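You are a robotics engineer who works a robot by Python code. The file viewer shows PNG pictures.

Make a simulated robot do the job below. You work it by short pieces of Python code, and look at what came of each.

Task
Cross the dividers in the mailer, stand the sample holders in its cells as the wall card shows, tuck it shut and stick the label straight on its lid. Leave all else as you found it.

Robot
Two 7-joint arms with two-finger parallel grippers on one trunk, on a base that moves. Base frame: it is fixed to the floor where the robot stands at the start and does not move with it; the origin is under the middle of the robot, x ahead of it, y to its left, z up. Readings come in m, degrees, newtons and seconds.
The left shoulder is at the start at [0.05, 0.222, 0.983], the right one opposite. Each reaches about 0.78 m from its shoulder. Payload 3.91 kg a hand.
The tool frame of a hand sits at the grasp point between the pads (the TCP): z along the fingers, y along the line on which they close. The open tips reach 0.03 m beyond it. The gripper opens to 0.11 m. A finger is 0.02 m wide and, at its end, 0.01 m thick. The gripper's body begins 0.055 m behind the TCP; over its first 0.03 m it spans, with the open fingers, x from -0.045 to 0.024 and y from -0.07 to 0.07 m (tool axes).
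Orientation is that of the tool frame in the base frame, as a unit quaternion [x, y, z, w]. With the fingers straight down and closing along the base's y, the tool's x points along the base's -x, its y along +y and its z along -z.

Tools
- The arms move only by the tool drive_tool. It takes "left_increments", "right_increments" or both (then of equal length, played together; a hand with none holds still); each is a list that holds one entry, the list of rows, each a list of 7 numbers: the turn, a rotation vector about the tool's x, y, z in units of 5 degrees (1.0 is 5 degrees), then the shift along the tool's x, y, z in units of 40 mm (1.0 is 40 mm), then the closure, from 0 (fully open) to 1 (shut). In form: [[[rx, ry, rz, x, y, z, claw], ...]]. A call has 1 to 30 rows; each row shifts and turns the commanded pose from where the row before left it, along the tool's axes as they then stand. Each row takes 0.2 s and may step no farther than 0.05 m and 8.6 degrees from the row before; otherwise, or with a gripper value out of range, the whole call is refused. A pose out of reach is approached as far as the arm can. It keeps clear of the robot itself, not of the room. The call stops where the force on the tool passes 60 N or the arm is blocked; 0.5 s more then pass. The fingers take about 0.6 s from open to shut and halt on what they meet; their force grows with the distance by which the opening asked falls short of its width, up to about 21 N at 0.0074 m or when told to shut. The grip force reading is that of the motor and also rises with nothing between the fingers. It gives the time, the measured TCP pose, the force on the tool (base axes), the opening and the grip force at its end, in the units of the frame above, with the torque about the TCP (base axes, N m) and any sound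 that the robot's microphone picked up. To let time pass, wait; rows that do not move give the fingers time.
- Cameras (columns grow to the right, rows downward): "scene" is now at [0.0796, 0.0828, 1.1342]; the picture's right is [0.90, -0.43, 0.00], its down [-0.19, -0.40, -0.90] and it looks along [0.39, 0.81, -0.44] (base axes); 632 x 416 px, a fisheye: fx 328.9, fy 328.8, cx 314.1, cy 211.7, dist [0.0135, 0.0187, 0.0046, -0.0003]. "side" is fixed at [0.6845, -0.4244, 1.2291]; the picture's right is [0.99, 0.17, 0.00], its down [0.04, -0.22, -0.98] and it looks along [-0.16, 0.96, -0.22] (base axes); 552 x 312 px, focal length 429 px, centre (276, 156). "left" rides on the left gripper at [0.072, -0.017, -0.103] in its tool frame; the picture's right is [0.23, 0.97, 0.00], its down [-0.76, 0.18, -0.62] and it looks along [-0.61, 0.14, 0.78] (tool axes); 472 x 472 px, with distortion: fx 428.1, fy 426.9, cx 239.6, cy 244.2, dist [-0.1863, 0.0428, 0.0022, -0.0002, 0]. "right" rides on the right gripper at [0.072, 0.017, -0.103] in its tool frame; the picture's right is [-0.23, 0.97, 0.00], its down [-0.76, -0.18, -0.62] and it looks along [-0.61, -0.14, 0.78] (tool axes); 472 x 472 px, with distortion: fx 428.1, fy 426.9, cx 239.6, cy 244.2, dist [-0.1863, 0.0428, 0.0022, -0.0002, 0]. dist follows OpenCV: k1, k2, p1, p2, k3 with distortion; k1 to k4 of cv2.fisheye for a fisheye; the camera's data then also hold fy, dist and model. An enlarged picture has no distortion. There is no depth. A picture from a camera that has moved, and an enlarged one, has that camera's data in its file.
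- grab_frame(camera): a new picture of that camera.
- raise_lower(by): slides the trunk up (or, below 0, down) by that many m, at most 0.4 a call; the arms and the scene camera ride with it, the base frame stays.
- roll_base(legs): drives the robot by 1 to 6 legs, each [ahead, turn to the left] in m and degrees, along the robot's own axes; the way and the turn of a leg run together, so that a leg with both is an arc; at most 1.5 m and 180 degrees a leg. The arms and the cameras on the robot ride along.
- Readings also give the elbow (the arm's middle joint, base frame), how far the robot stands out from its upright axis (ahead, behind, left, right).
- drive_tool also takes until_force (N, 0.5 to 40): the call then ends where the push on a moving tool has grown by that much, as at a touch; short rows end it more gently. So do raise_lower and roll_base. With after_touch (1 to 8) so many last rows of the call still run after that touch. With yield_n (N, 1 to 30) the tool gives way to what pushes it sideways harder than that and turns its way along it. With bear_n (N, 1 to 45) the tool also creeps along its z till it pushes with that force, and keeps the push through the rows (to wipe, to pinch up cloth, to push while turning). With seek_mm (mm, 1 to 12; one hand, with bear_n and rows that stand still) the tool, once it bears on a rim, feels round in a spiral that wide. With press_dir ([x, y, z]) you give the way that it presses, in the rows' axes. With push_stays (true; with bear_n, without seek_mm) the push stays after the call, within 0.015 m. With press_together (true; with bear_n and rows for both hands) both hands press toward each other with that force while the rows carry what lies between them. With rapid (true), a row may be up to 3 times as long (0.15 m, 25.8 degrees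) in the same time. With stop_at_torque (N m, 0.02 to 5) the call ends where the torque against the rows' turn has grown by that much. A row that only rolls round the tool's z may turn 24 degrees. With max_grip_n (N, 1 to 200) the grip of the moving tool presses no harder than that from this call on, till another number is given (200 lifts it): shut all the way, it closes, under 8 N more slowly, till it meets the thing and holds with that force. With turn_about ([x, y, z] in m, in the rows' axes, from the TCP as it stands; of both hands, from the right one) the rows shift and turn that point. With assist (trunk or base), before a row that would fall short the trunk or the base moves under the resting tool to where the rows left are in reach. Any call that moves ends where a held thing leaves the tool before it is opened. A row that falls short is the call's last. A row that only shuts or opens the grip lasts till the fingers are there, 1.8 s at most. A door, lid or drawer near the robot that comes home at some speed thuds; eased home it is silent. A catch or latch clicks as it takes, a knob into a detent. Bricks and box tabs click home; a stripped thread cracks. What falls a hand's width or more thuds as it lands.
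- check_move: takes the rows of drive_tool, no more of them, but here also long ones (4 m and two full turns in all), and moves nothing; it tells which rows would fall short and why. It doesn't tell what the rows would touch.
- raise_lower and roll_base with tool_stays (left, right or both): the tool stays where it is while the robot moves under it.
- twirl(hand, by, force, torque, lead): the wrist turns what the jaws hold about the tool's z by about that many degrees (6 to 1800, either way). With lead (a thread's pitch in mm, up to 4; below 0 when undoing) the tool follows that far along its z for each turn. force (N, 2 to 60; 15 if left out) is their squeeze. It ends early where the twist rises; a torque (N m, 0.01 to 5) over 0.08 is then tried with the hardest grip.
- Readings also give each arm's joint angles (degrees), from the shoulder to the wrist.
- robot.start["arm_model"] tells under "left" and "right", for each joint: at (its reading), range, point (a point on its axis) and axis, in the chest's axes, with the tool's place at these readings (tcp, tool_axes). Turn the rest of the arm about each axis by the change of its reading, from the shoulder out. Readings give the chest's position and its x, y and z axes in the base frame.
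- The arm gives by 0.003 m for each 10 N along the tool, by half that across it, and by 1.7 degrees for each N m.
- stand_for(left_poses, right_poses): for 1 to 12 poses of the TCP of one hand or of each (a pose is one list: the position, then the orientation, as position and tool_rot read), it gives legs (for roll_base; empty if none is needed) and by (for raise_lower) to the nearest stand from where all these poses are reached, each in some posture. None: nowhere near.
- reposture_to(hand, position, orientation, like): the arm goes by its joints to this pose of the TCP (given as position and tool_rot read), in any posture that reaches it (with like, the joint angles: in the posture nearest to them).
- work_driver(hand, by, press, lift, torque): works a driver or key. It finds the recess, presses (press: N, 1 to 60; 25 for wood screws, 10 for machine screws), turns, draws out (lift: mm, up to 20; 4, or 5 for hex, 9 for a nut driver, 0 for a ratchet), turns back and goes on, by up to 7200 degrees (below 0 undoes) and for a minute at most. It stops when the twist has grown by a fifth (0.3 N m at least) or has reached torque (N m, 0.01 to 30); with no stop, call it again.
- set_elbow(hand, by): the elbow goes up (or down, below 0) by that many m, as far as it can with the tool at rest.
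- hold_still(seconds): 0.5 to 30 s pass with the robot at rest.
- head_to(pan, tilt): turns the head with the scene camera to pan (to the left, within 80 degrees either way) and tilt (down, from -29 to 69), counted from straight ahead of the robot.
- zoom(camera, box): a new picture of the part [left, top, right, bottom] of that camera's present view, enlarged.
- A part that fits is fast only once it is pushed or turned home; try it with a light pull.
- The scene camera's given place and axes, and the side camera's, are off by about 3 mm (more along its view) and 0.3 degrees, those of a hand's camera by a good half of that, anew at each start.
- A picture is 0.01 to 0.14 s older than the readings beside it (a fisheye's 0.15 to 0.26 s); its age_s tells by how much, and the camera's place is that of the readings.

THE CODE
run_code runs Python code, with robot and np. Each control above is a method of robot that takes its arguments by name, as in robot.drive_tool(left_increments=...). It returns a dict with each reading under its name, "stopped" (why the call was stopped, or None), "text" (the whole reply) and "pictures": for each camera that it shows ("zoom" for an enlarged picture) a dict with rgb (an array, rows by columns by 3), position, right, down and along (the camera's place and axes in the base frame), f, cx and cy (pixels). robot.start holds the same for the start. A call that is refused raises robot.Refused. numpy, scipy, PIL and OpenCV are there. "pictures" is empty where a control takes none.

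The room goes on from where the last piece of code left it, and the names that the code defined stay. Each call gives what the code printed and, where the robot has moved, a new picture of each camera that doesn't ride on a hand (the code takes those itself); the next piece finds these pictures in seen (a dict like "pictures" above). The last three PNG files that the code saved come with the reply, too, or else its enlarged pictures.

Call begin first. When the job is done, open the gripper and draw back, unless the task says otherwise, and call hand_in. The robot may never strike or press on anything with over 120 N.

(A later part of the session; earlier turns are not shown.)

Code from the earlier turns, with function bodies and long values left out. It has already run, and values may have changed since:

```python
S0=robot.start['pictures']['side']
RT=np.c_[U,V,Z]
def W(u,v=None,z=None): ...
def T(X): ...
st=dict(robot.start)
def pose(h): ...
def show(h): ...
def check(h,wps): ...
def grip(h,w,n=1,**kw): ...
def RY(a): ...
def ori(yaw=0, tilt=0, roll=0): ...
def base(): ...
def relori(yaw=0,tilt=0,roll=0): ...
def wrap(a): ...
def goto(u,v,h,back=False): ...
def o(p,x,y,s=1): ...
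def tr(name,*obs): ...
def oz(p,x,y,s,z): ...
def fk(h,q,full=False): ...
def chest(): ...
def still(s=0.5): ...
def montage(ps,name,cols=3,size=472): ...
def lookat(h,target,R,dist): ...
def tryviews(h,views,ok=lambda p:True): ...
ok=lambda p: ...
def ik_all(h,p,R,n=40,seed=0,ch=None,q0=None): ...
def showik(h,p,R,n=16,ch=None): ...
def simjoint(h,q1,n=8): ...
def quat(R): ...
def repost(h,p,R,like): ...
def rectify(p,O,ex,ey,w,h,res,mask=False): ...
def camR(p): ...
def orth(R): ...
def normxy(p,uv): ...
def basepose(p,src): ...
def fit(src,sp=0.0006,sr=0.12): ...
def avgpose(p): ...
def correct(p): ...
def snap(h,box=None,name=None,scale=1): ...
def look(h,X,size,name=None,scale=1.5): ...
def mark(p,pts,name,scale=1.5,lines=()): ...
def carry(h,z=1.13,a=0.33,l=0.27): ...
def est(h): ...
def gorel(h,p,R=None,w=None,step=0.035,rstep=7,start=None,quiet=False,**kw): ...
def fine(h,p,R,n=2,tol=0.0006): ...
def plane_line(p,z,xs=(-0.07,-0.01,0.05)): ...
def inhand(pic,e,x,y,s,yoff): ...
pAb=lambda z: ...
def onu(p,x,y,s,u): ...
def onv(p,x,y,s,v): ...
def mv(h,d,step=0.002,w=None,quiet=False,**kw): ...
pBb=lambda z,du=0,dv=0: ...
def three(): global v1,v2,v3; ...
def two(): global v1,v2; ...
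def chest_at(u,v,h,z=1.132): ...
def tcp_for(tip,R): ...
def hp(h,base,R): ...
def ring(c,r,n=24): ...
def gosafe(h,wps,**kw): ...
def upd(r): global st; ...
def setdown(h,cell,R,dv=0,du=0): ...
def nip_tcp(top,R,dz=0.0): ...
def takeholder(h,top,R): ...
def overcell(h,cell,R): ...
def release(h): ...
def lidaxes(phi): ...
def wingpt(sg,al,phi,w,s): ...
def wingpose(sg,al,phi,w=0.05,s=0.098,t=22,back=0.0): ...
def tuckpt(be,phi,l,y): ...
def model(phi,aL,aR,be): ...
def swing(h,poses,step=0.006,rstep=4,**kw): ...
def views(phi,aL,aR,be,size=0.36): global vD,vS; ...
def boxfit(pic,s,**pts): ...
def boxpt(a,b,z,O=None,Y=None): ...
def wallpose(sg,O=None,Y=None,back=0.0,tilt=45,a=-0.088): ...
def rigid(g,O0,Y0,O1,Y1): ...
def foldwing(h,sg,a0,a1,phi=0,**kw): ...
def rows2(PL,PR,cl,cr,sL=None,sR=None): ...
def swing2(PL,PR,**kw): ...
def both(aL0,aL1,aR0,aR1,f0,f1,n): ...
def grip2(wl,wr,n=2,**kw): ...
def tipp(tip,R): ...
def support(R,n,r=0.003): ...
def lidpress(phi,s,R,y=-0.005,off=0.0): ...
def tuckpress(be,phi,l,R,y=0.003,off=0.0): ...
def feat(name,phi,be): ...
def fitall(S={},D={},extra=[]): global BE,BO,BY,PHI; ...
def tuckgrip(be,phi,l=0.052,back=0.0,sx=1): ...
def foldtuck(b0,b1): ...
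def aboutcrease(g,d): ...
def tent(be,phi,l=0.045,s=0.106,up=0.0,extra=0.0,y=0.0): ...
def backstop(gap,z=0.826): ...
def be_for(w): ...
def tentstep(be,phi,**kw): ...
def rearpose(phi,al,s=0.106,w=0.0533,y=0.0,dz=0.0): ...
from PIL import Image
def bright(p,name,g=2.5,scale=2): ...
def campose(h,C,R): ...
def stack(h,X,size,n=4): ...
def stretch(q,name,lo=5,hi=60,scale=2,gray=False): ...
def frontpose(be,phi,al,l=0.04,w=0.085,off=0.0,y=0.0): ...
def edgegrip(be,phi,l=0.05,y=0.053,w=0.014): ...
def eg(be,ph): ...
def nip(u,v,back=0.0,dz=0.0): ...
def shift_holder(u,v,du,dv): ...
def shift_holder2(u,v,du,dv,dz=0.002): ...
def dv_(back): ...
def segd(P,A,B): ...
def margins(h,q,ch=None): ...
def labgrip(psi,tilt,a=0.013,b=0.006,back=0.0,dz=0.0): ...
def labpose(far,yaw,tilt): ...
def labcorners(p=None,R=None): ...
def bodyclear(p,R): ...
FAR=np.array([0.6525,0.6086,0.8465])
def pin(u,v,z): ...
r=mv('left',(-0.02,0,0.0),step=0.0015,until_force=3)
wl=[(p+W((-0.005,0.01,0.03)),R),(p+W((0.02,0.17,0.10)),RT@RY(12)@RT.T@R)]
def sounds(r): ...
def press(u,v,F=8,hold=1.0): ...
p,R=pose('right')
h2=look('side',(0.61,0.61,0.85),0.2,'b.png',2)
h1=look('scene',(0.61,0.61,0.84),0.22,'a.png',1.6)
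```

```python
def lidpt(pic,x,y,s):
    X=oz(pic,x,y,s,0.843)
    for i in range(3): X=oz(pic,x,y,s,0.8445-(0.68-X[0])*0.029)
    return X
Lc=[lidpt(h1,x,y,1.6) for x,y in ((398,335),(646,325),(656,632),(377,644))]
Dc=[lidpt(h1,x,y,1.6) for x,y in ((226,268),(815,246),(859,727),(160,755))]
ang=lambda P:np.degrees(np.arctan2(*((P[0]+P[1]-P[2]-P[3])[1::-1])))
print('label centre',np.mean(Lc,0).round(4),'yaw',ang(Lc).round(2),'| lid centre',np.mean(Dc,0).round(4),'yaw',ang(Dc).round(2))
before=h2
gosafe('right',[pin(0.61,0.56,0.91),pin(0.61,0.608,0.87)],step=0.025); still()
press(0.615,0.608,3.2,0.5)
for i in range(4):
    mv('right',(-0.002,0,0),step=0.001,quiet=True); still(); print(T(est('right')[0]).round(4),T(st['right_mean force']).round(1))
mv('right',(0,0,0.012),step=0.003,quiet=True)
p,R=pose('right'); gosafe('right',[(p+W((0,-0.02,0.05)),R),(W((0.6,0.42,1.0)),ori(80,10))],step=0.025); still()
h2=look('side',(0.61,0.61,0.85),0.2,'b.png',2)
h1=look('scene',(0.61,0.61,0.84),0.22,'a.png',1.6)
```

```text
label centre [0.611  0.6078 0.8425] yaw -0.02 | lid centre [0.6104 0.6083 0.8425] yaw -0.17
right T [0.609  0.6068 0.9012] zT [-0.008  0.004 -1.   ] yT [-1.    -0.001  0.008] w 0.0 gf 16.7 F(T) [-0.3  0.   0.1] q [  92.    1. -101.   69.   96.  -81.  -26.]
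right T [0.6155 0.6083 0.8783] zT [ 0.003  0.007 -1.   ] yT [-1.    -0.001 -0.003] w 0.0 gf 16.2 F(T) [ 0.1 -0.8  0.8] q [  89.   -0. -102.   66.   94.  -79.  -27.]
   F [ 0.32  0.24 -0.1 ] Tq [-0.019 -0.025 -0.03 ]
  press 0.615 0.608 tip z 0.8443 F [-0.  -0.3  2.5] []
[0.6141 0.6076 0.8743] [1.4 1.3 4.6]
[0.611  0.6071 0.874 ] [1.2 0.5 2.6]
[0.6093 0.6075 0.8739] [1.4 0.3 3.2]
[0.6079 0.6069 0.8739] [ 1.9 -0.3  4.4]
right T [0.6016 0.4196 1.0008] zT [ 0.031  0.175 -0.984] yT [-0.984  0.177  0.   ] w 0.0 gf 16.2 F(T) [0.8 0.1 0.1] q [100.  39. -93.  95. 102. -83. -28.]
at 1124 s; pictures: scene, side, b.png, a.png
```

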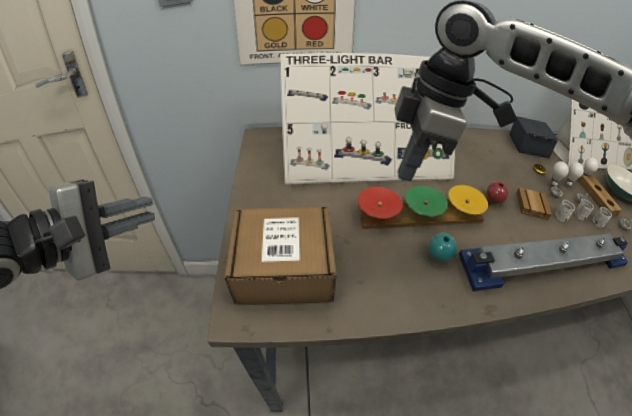

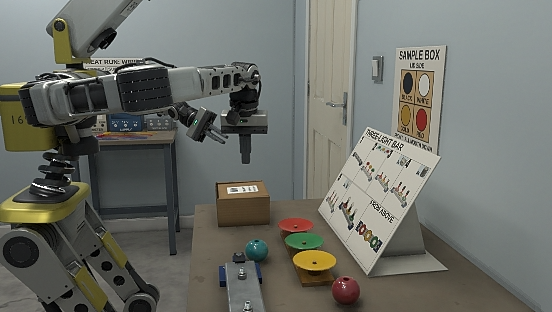

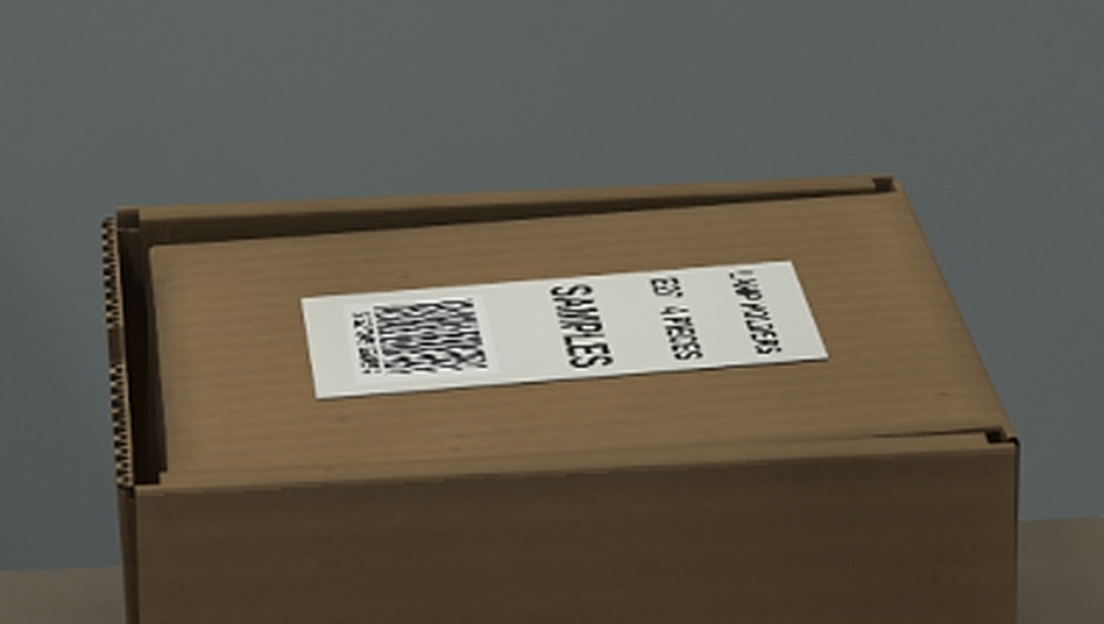

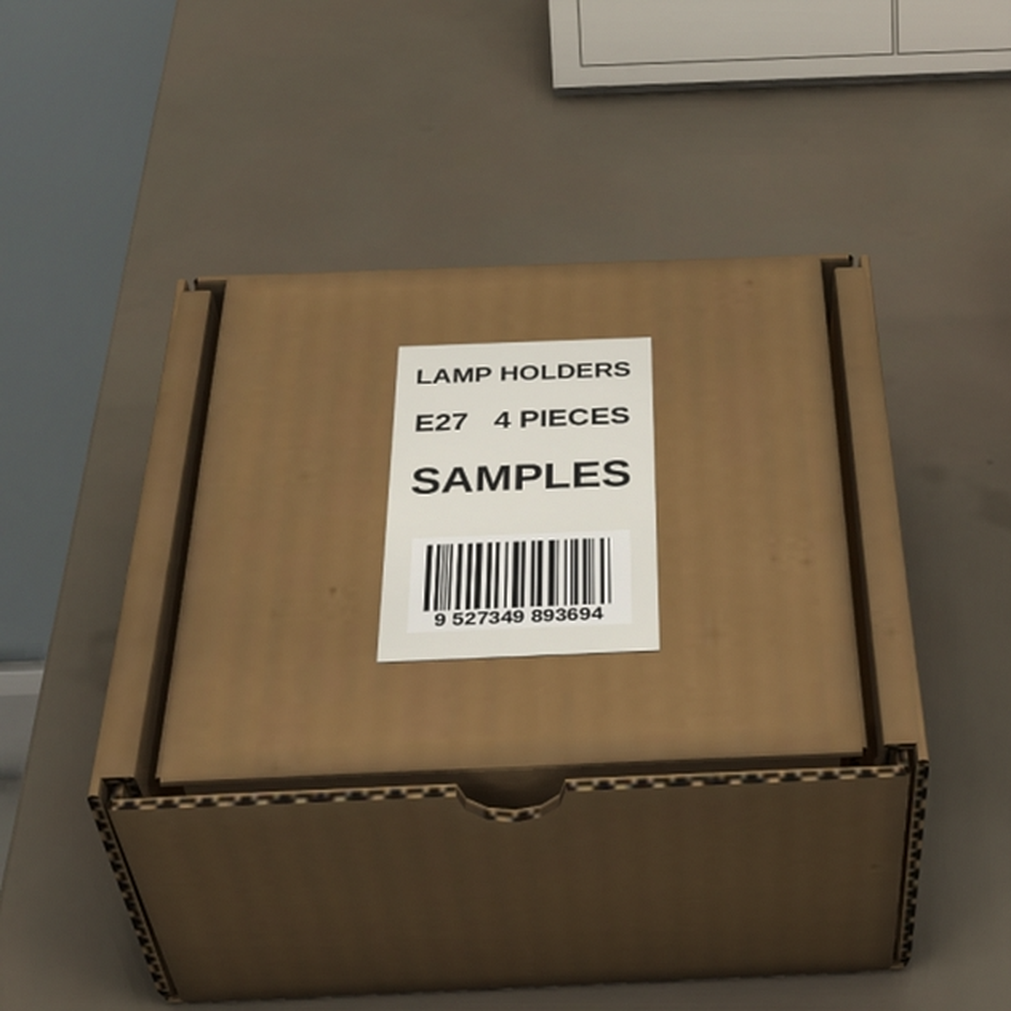

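```python
BO,BY=boxfit(h1,1.6,FLo=(88,797),FRo=(930,760),BRo=(869,254),BLo=(178,280))
fw=oz(h1,509,779,1.6,0.844)[0]; fw=(oz(h1,88,797,1.6,0.844)[0]+oz(h1,930,760,1.6,0.844)[0])/2; print('front wall',fw)
grip('left',0.0,2)
RF=labpose(FAR,0,30)[1]
def front(u,z=0.822): return tipp(np.array([u,0.608,z])-support(RF,(-1,0,0)),RF)
print(T(front(fw)[0]),T(front(fw)[0]+0.03*RF[:,2]))
wl=[front(fw-0.02,0.90),front(fw-0.012)]
print(check('left',wl+[front(fw+0.005)]), bodyclear(*front(fw+0.005)))
```

```text
box hinge mid [0.6777 0.607 ] yaw -0.2 centre [0.6037 0.6073] res mm [1.4 1.4 1.5 1.2]
front wall 0.5287607728778512
left T [0.5463 0.8001 0.9759] zT [ 0.712 -0.571 -0.41 ] yT [-0.5   -0.001 -0.866] w 0.0 gf 16.2 F(T) [ 0.2 -0.3 -0.3] q [-50.  81.  32. 137.  53. -17. 130.]
[0.4996 0.6177 0.829 ] [0.5209 0.6005 0.8167]
left hand would fall short: row 3, 4, 5 (row 3: joint 4 at its end (1 is at the shoulder); short by 0.041 m and 0.0 degrees; another posture of the arm reaches the last pose; with assist the robot looks for a place from which the rows are in reach) 0.0279
at 1125 s; pictures: scene, side
```

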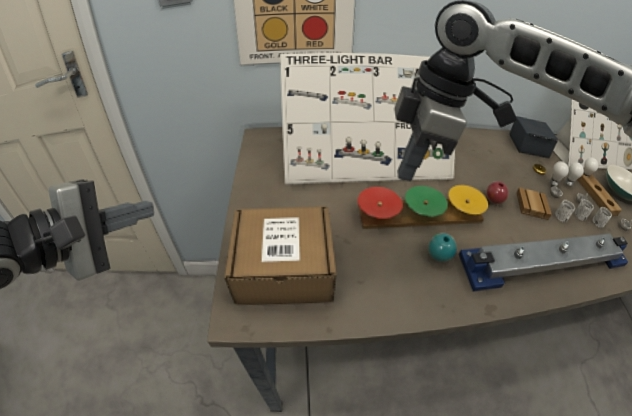

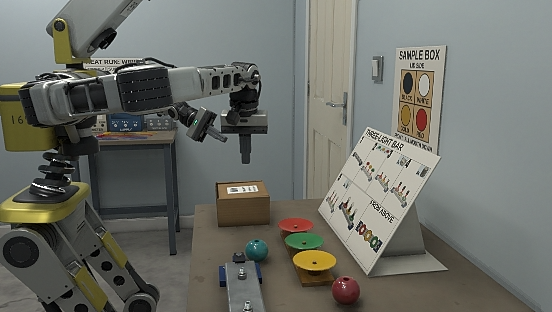

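```python
lw=BO[1]+0.0852
def leftw(v,z=0.824): return tipp(np.array([0.604,v,z])-support(RF,(0,1,0)),RF)
wl=[leftw(lw+0.04,0.89),leftw(lw+0.012)]
print(check('left',wl+[leftw(lw)]),bodyclear(*leftw(lw)))
gosafe('left',wl,step=0.02,rstep=5); still()
r=swing('left',[leftw(lw+0.0003)],step=0.002,until_force=2)
gosafe('right',[pin(0.605,0.56,0.91),pin(0.605,0.602,0.87)],step=0.025); still()
bef=look('scene',(0.605,0.61,0.84),0.22,'c.png',1.6)
press(0.606,0.602,5,0.5)
for i in range(6):
    mv('right',(0,0.002,0),step=0.001,quiet=True); still(); print(T(est('right')[0]).round(4),'R',T(st['right_mean force']).round(1),'L',T(st['left_mean force']).round(1))
mv('right',(0,0,0.012),step=0.003,quiet=True)
p,R=pose('right'); gosafe('right',[(p+W((0,-0.02,0.05)),R),(W((0.6,0.42,1.0)),ori(80,10))],step=0.025); still()
h2=look('side',(0.61,0.61,0.85),0.2,'b.png',2)
h1=look('scene',(0.605,0.61,0.84),0.22,'a.png',1.6)
```

```text
every row is in reach 0.0319
left T [0.5875 0.7298 0.8328] zT [ 0.711 -0.573 -0.409] yT [-0.499  0.    -0.867] w 0.0 gf 16.4 F(T) [ 0.4  0.3 -0.4] q [  2.  50. -30. 116.  35. -22. 116.]
left T [0.5886 0.716  0.8331] zT [ 0.71  -0.571 -0.412] yT [-0.5    0.004 -0.866] w 0.0 gf 16.2 F(T) [0.3 1.2 0.2] q [  2.  47. -30. 117.  33. -25. 116.]
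   F [ 0.24  1.1  -0.2 ] Tq [0.003 0.009 0.03 ]
right T [0.6034 0.6018 0.8986] zT [-0.004 -0.005 -1.   ] yT [-1.     0.001  0.004] w 0.0 gf 16.0 F(T) [-0.  -0.1  0.1] q [  92.    2. -101.   71.   95.  -81.  -24.]
right T [0.6069 0.6019 0.8768] zT [ 0.003 -0.005 -1.   ] yT [-1.     0.002 -0.003] w 0.0 gf 16.9 F(T) [-0.  -0.7  0. ] q [  90.    1. -103.   70.   94.  -78.  -24.]
   F [-0.06 -0.33 -0.1 ] Tq [0.025 0.012 0.   ]
  press 0.606 0.602 tip z 0.8448 F [ 0.3 -0.9  4.2] []
[0.6061 0.602  0.8745] R [-1.  -3.5  6.9] L [-0.3  0.3 -0.2]
[0.607  0.6039 0.8741] R [-0.8 -3.6  4.8] L [0.2 1.1 0.1]
[0.6075 0.6046 0.8741] R [-1.1 -4.   4.7] L [-0.3  2.2 -0.1]
[0.6071 0.6073 0.8742] R [-0.2 -4.   5. ] L [ 0.2  1.9 -0.4]
[0.6075 0.6094 0.8748] R [-0.4 -3.7  4.5] L [-0.4  2.6  0.3]
[0.6072 0.6127 0.8742] R [ 0.2 -4.2  4.5] L [ 0.   2.5 -0.3]
right T [0.5984 0.4191 0.9986] zT [ 0.029  0.174 -0.984] yT [-0.986  0.169  0.001] w 0.0 gf 16.4 F(T) [-0.1  0.7 -0.3] q [101.  40. -95.  95. 104. -82. -28.]
at 1150 s; pictures: scene, side, c.png, b.png, a.png
```

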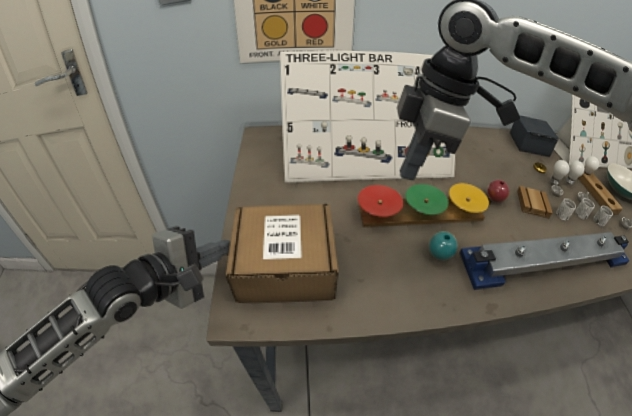

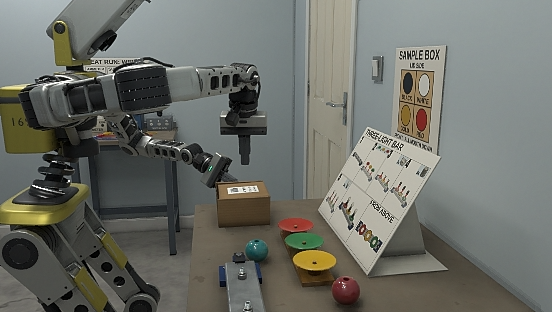

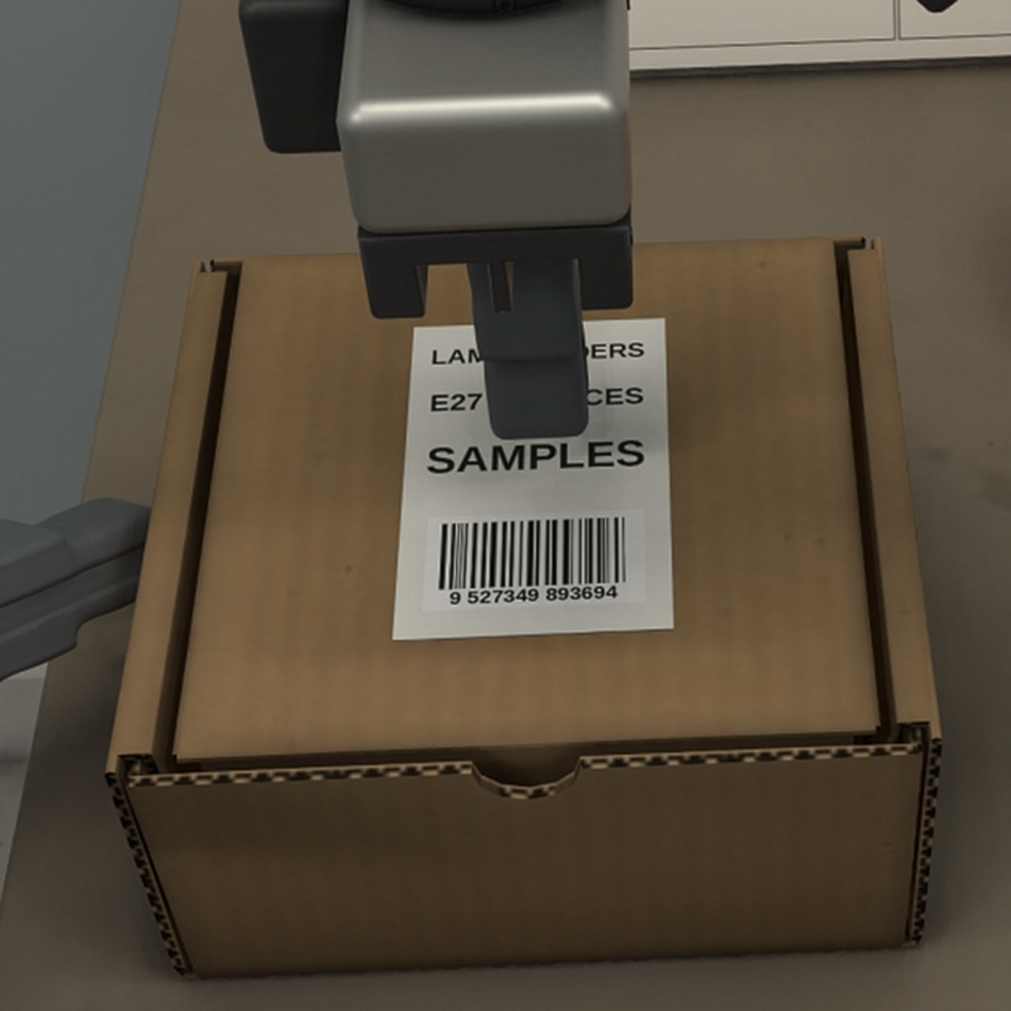

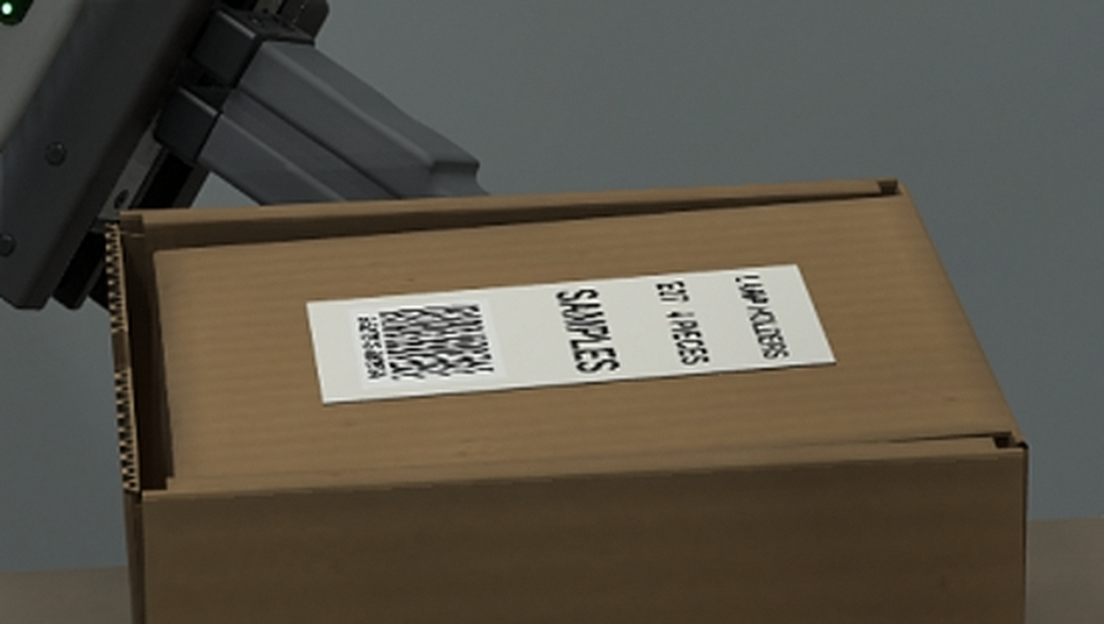

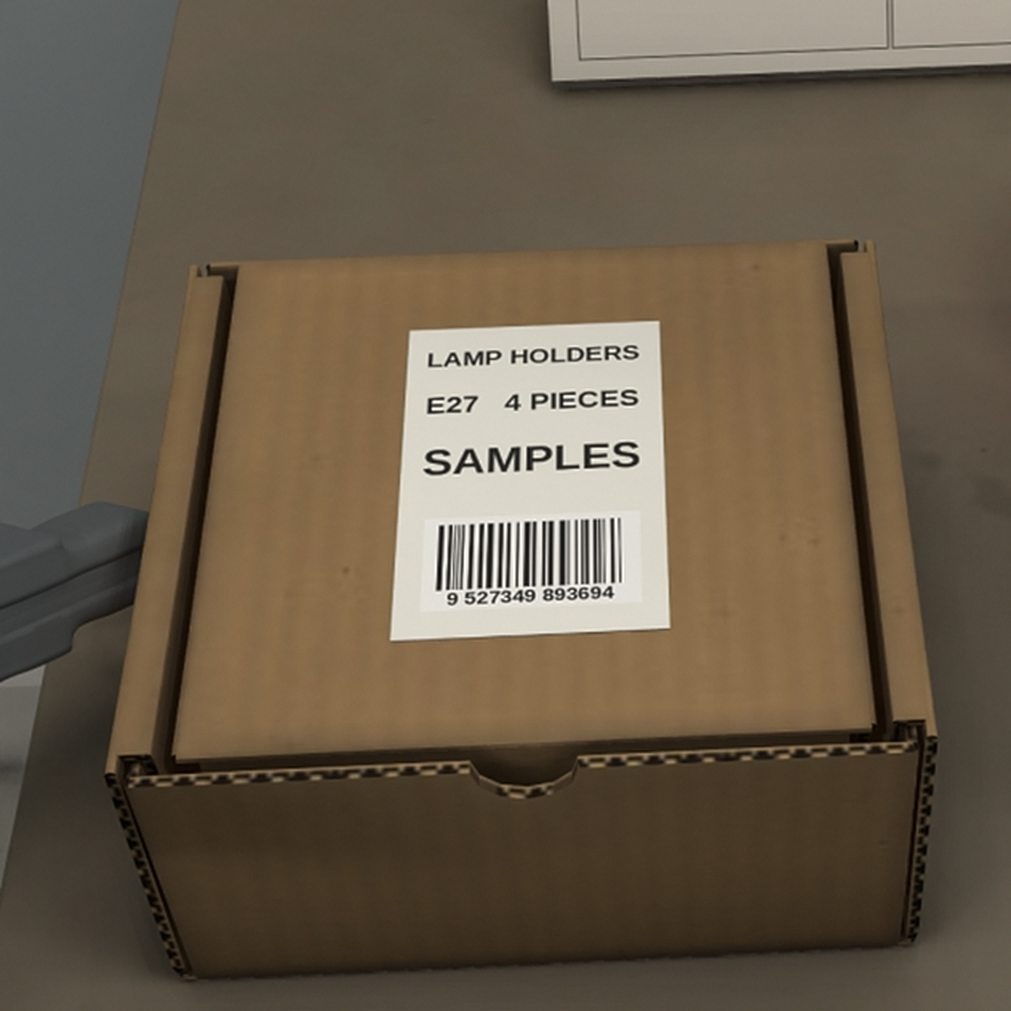

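```python
p,R=pose('left')
gosafe('left',[(p+W((-0.005,0.025,0.005)),R),(p+W((0.0,0.10,0.10)),R),(p+W((0.0,0.16,0.16)),R,0.0)],step=0.02)
p,R=pose('right'); gosafe('right',[(W((0.53,0.30,1.08)),ori(40,0),0.0)],step=0.03)
upd(robot.roll_base(legs=[[-0.12,0]])); base()
upd(robot.head_to(pan=0,tilt=35)); still(10); show('left'); show('right')
fin=look('scene',(0.605,0.61,0.83),0.26,'a.png',1.6)
sd1=snap('side')
Image.fromarray(np.vstack([S0['rgb'],sd1['rgb']])).resize((1104,1248),Image.BICUBIC).save('b.png')
upd(robot.head_to(pan=-35,tilt=25)); w2=snap('scene',None,'c.png',1.7)
```

```text
left T [0.5882 0.8767 0.9936] zT [ 0.709 -0.573 -0.411] yT [-0.501  0.003 -0.866] w 0.1101 gf 0.0 F(T) [ 0.7  0.2 -0.8] q [ 38.  99. -55. 121. 143. -11.  48.]
right T [0.5304 0.3017 1.0802] zT [ 0.002  0.002 -1.   ] yT [-0.642  0.767  0.001] w 0.1102 gf 0.0 F(T) [ 1.2 -0.6  0.6] q [ 116.   57.  -96.  105.  108. -101.    7.]
base T [0.0149 0.5876] hd -2.8000000000000007 chest z 1.1285 out [0.496, 0.293, 0.581, 0.525]
left T [0.4692 0.8833 0.9945] zT [ 0.712 -0.571 -0.409] yT [-0.498  0.001 -0.867] w 0.1101 gf 0.1 F(T) [0.7 0.2 0. ] q [ 37.  99. -54. 122. 142. -12.  50.]
right T [0.4112 0.3086 1.0792] zT [ 0.002  0.    -1.   ] yT [-0.646  0.763 -0.001] w 0.1102 gf 0.1 F(T) [-0.2 -0.6 -0.4] q [ 116.   57.  -96.  105.  108. -101.    6.]
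at 1169 s; pictures: scene, side, a.png, b.png, c.png
```

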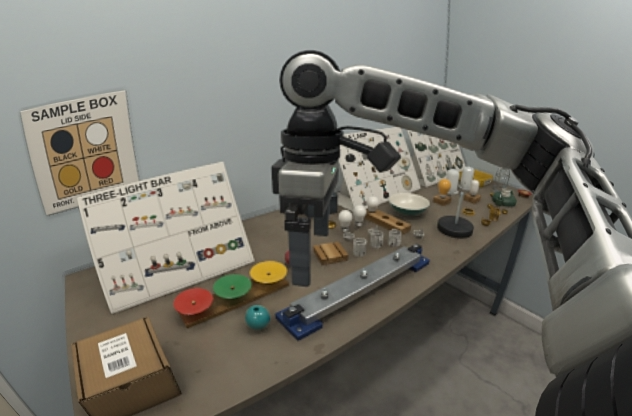

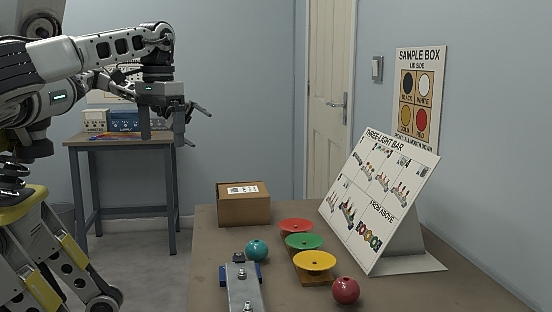

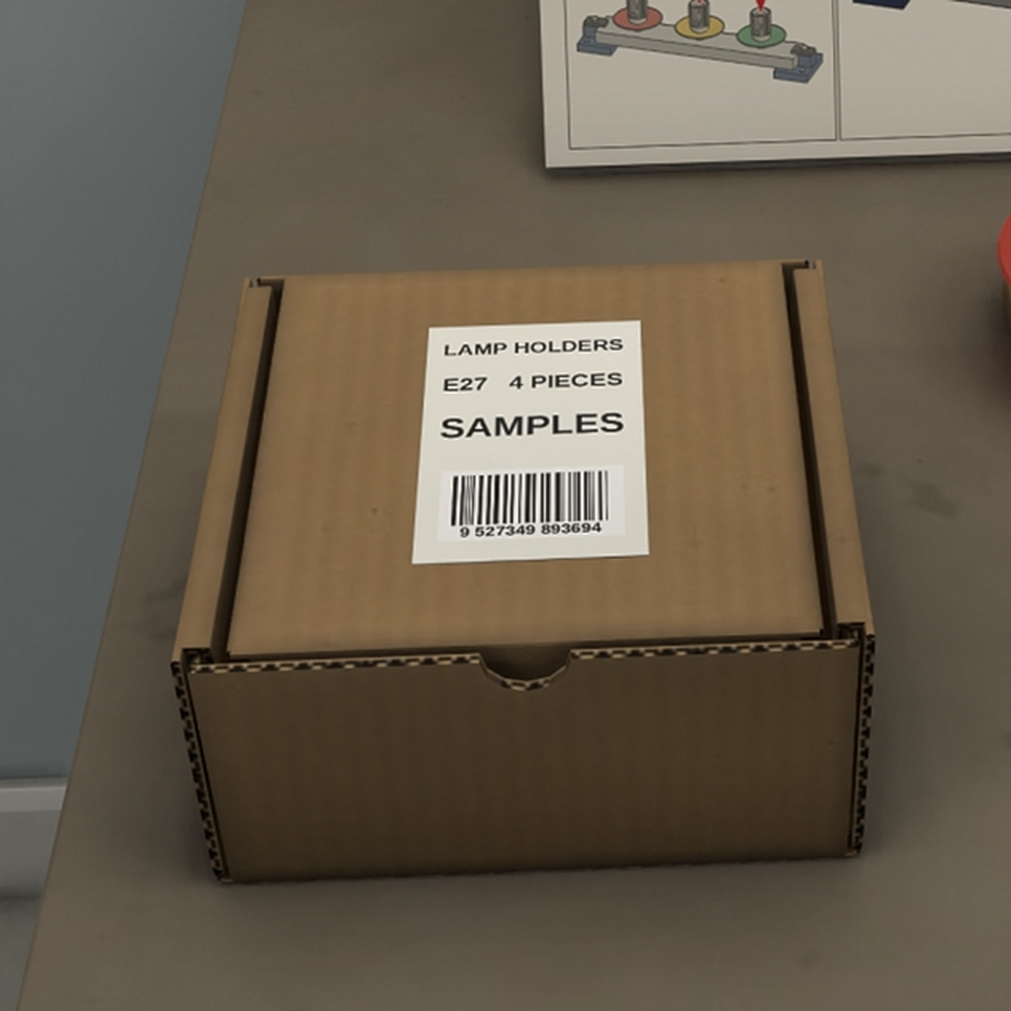

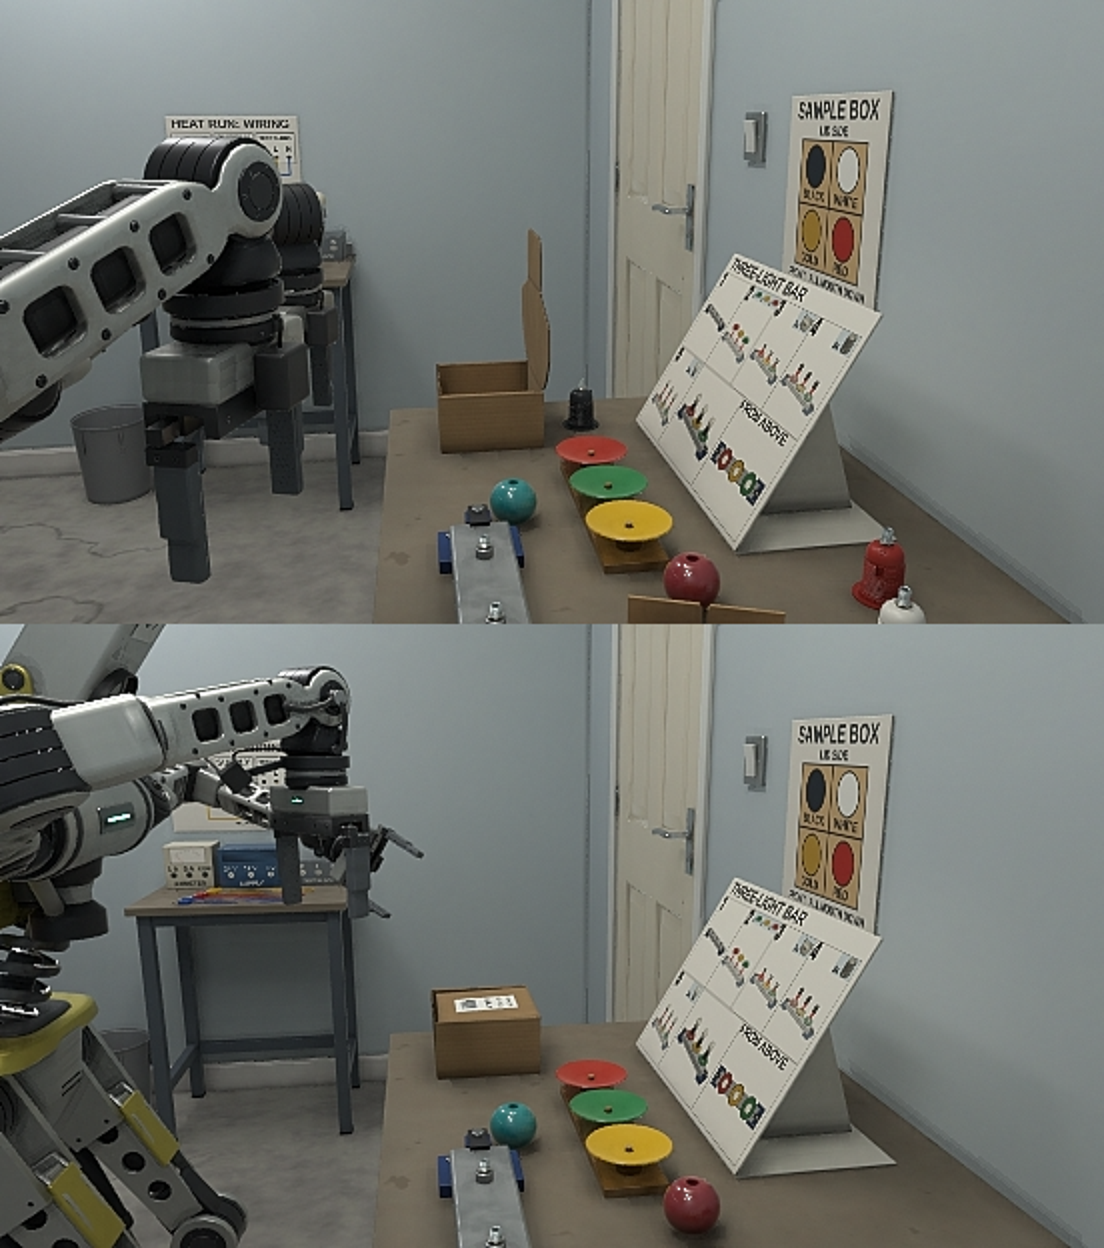

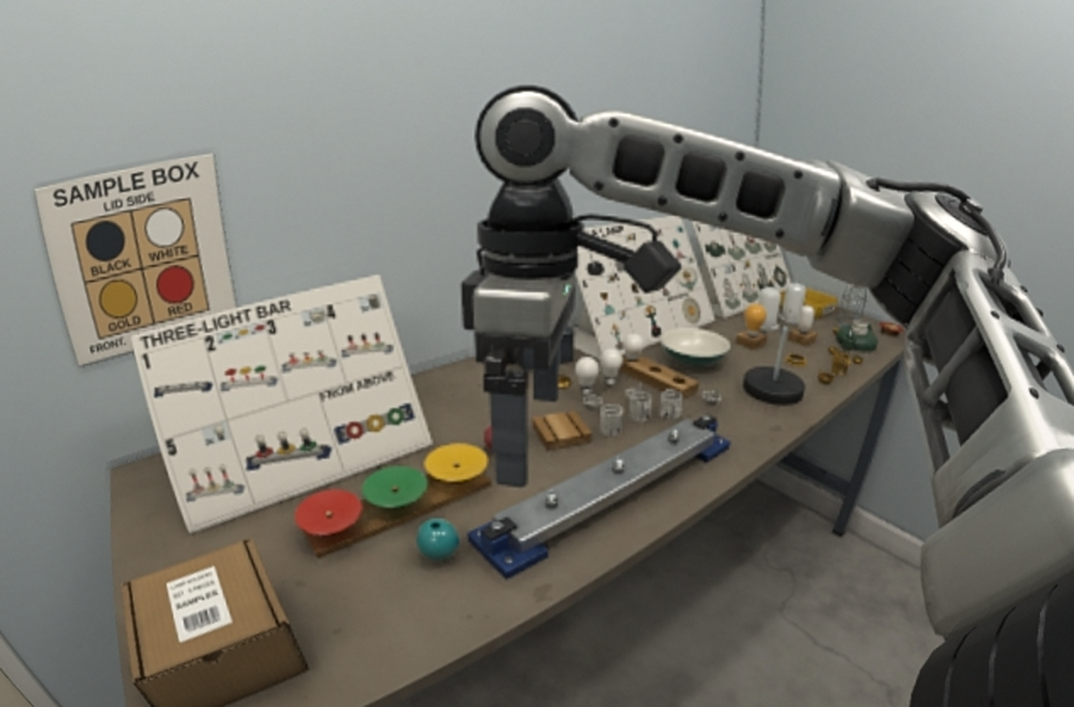

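Request:
hand_in()

```text
Handed in.
```

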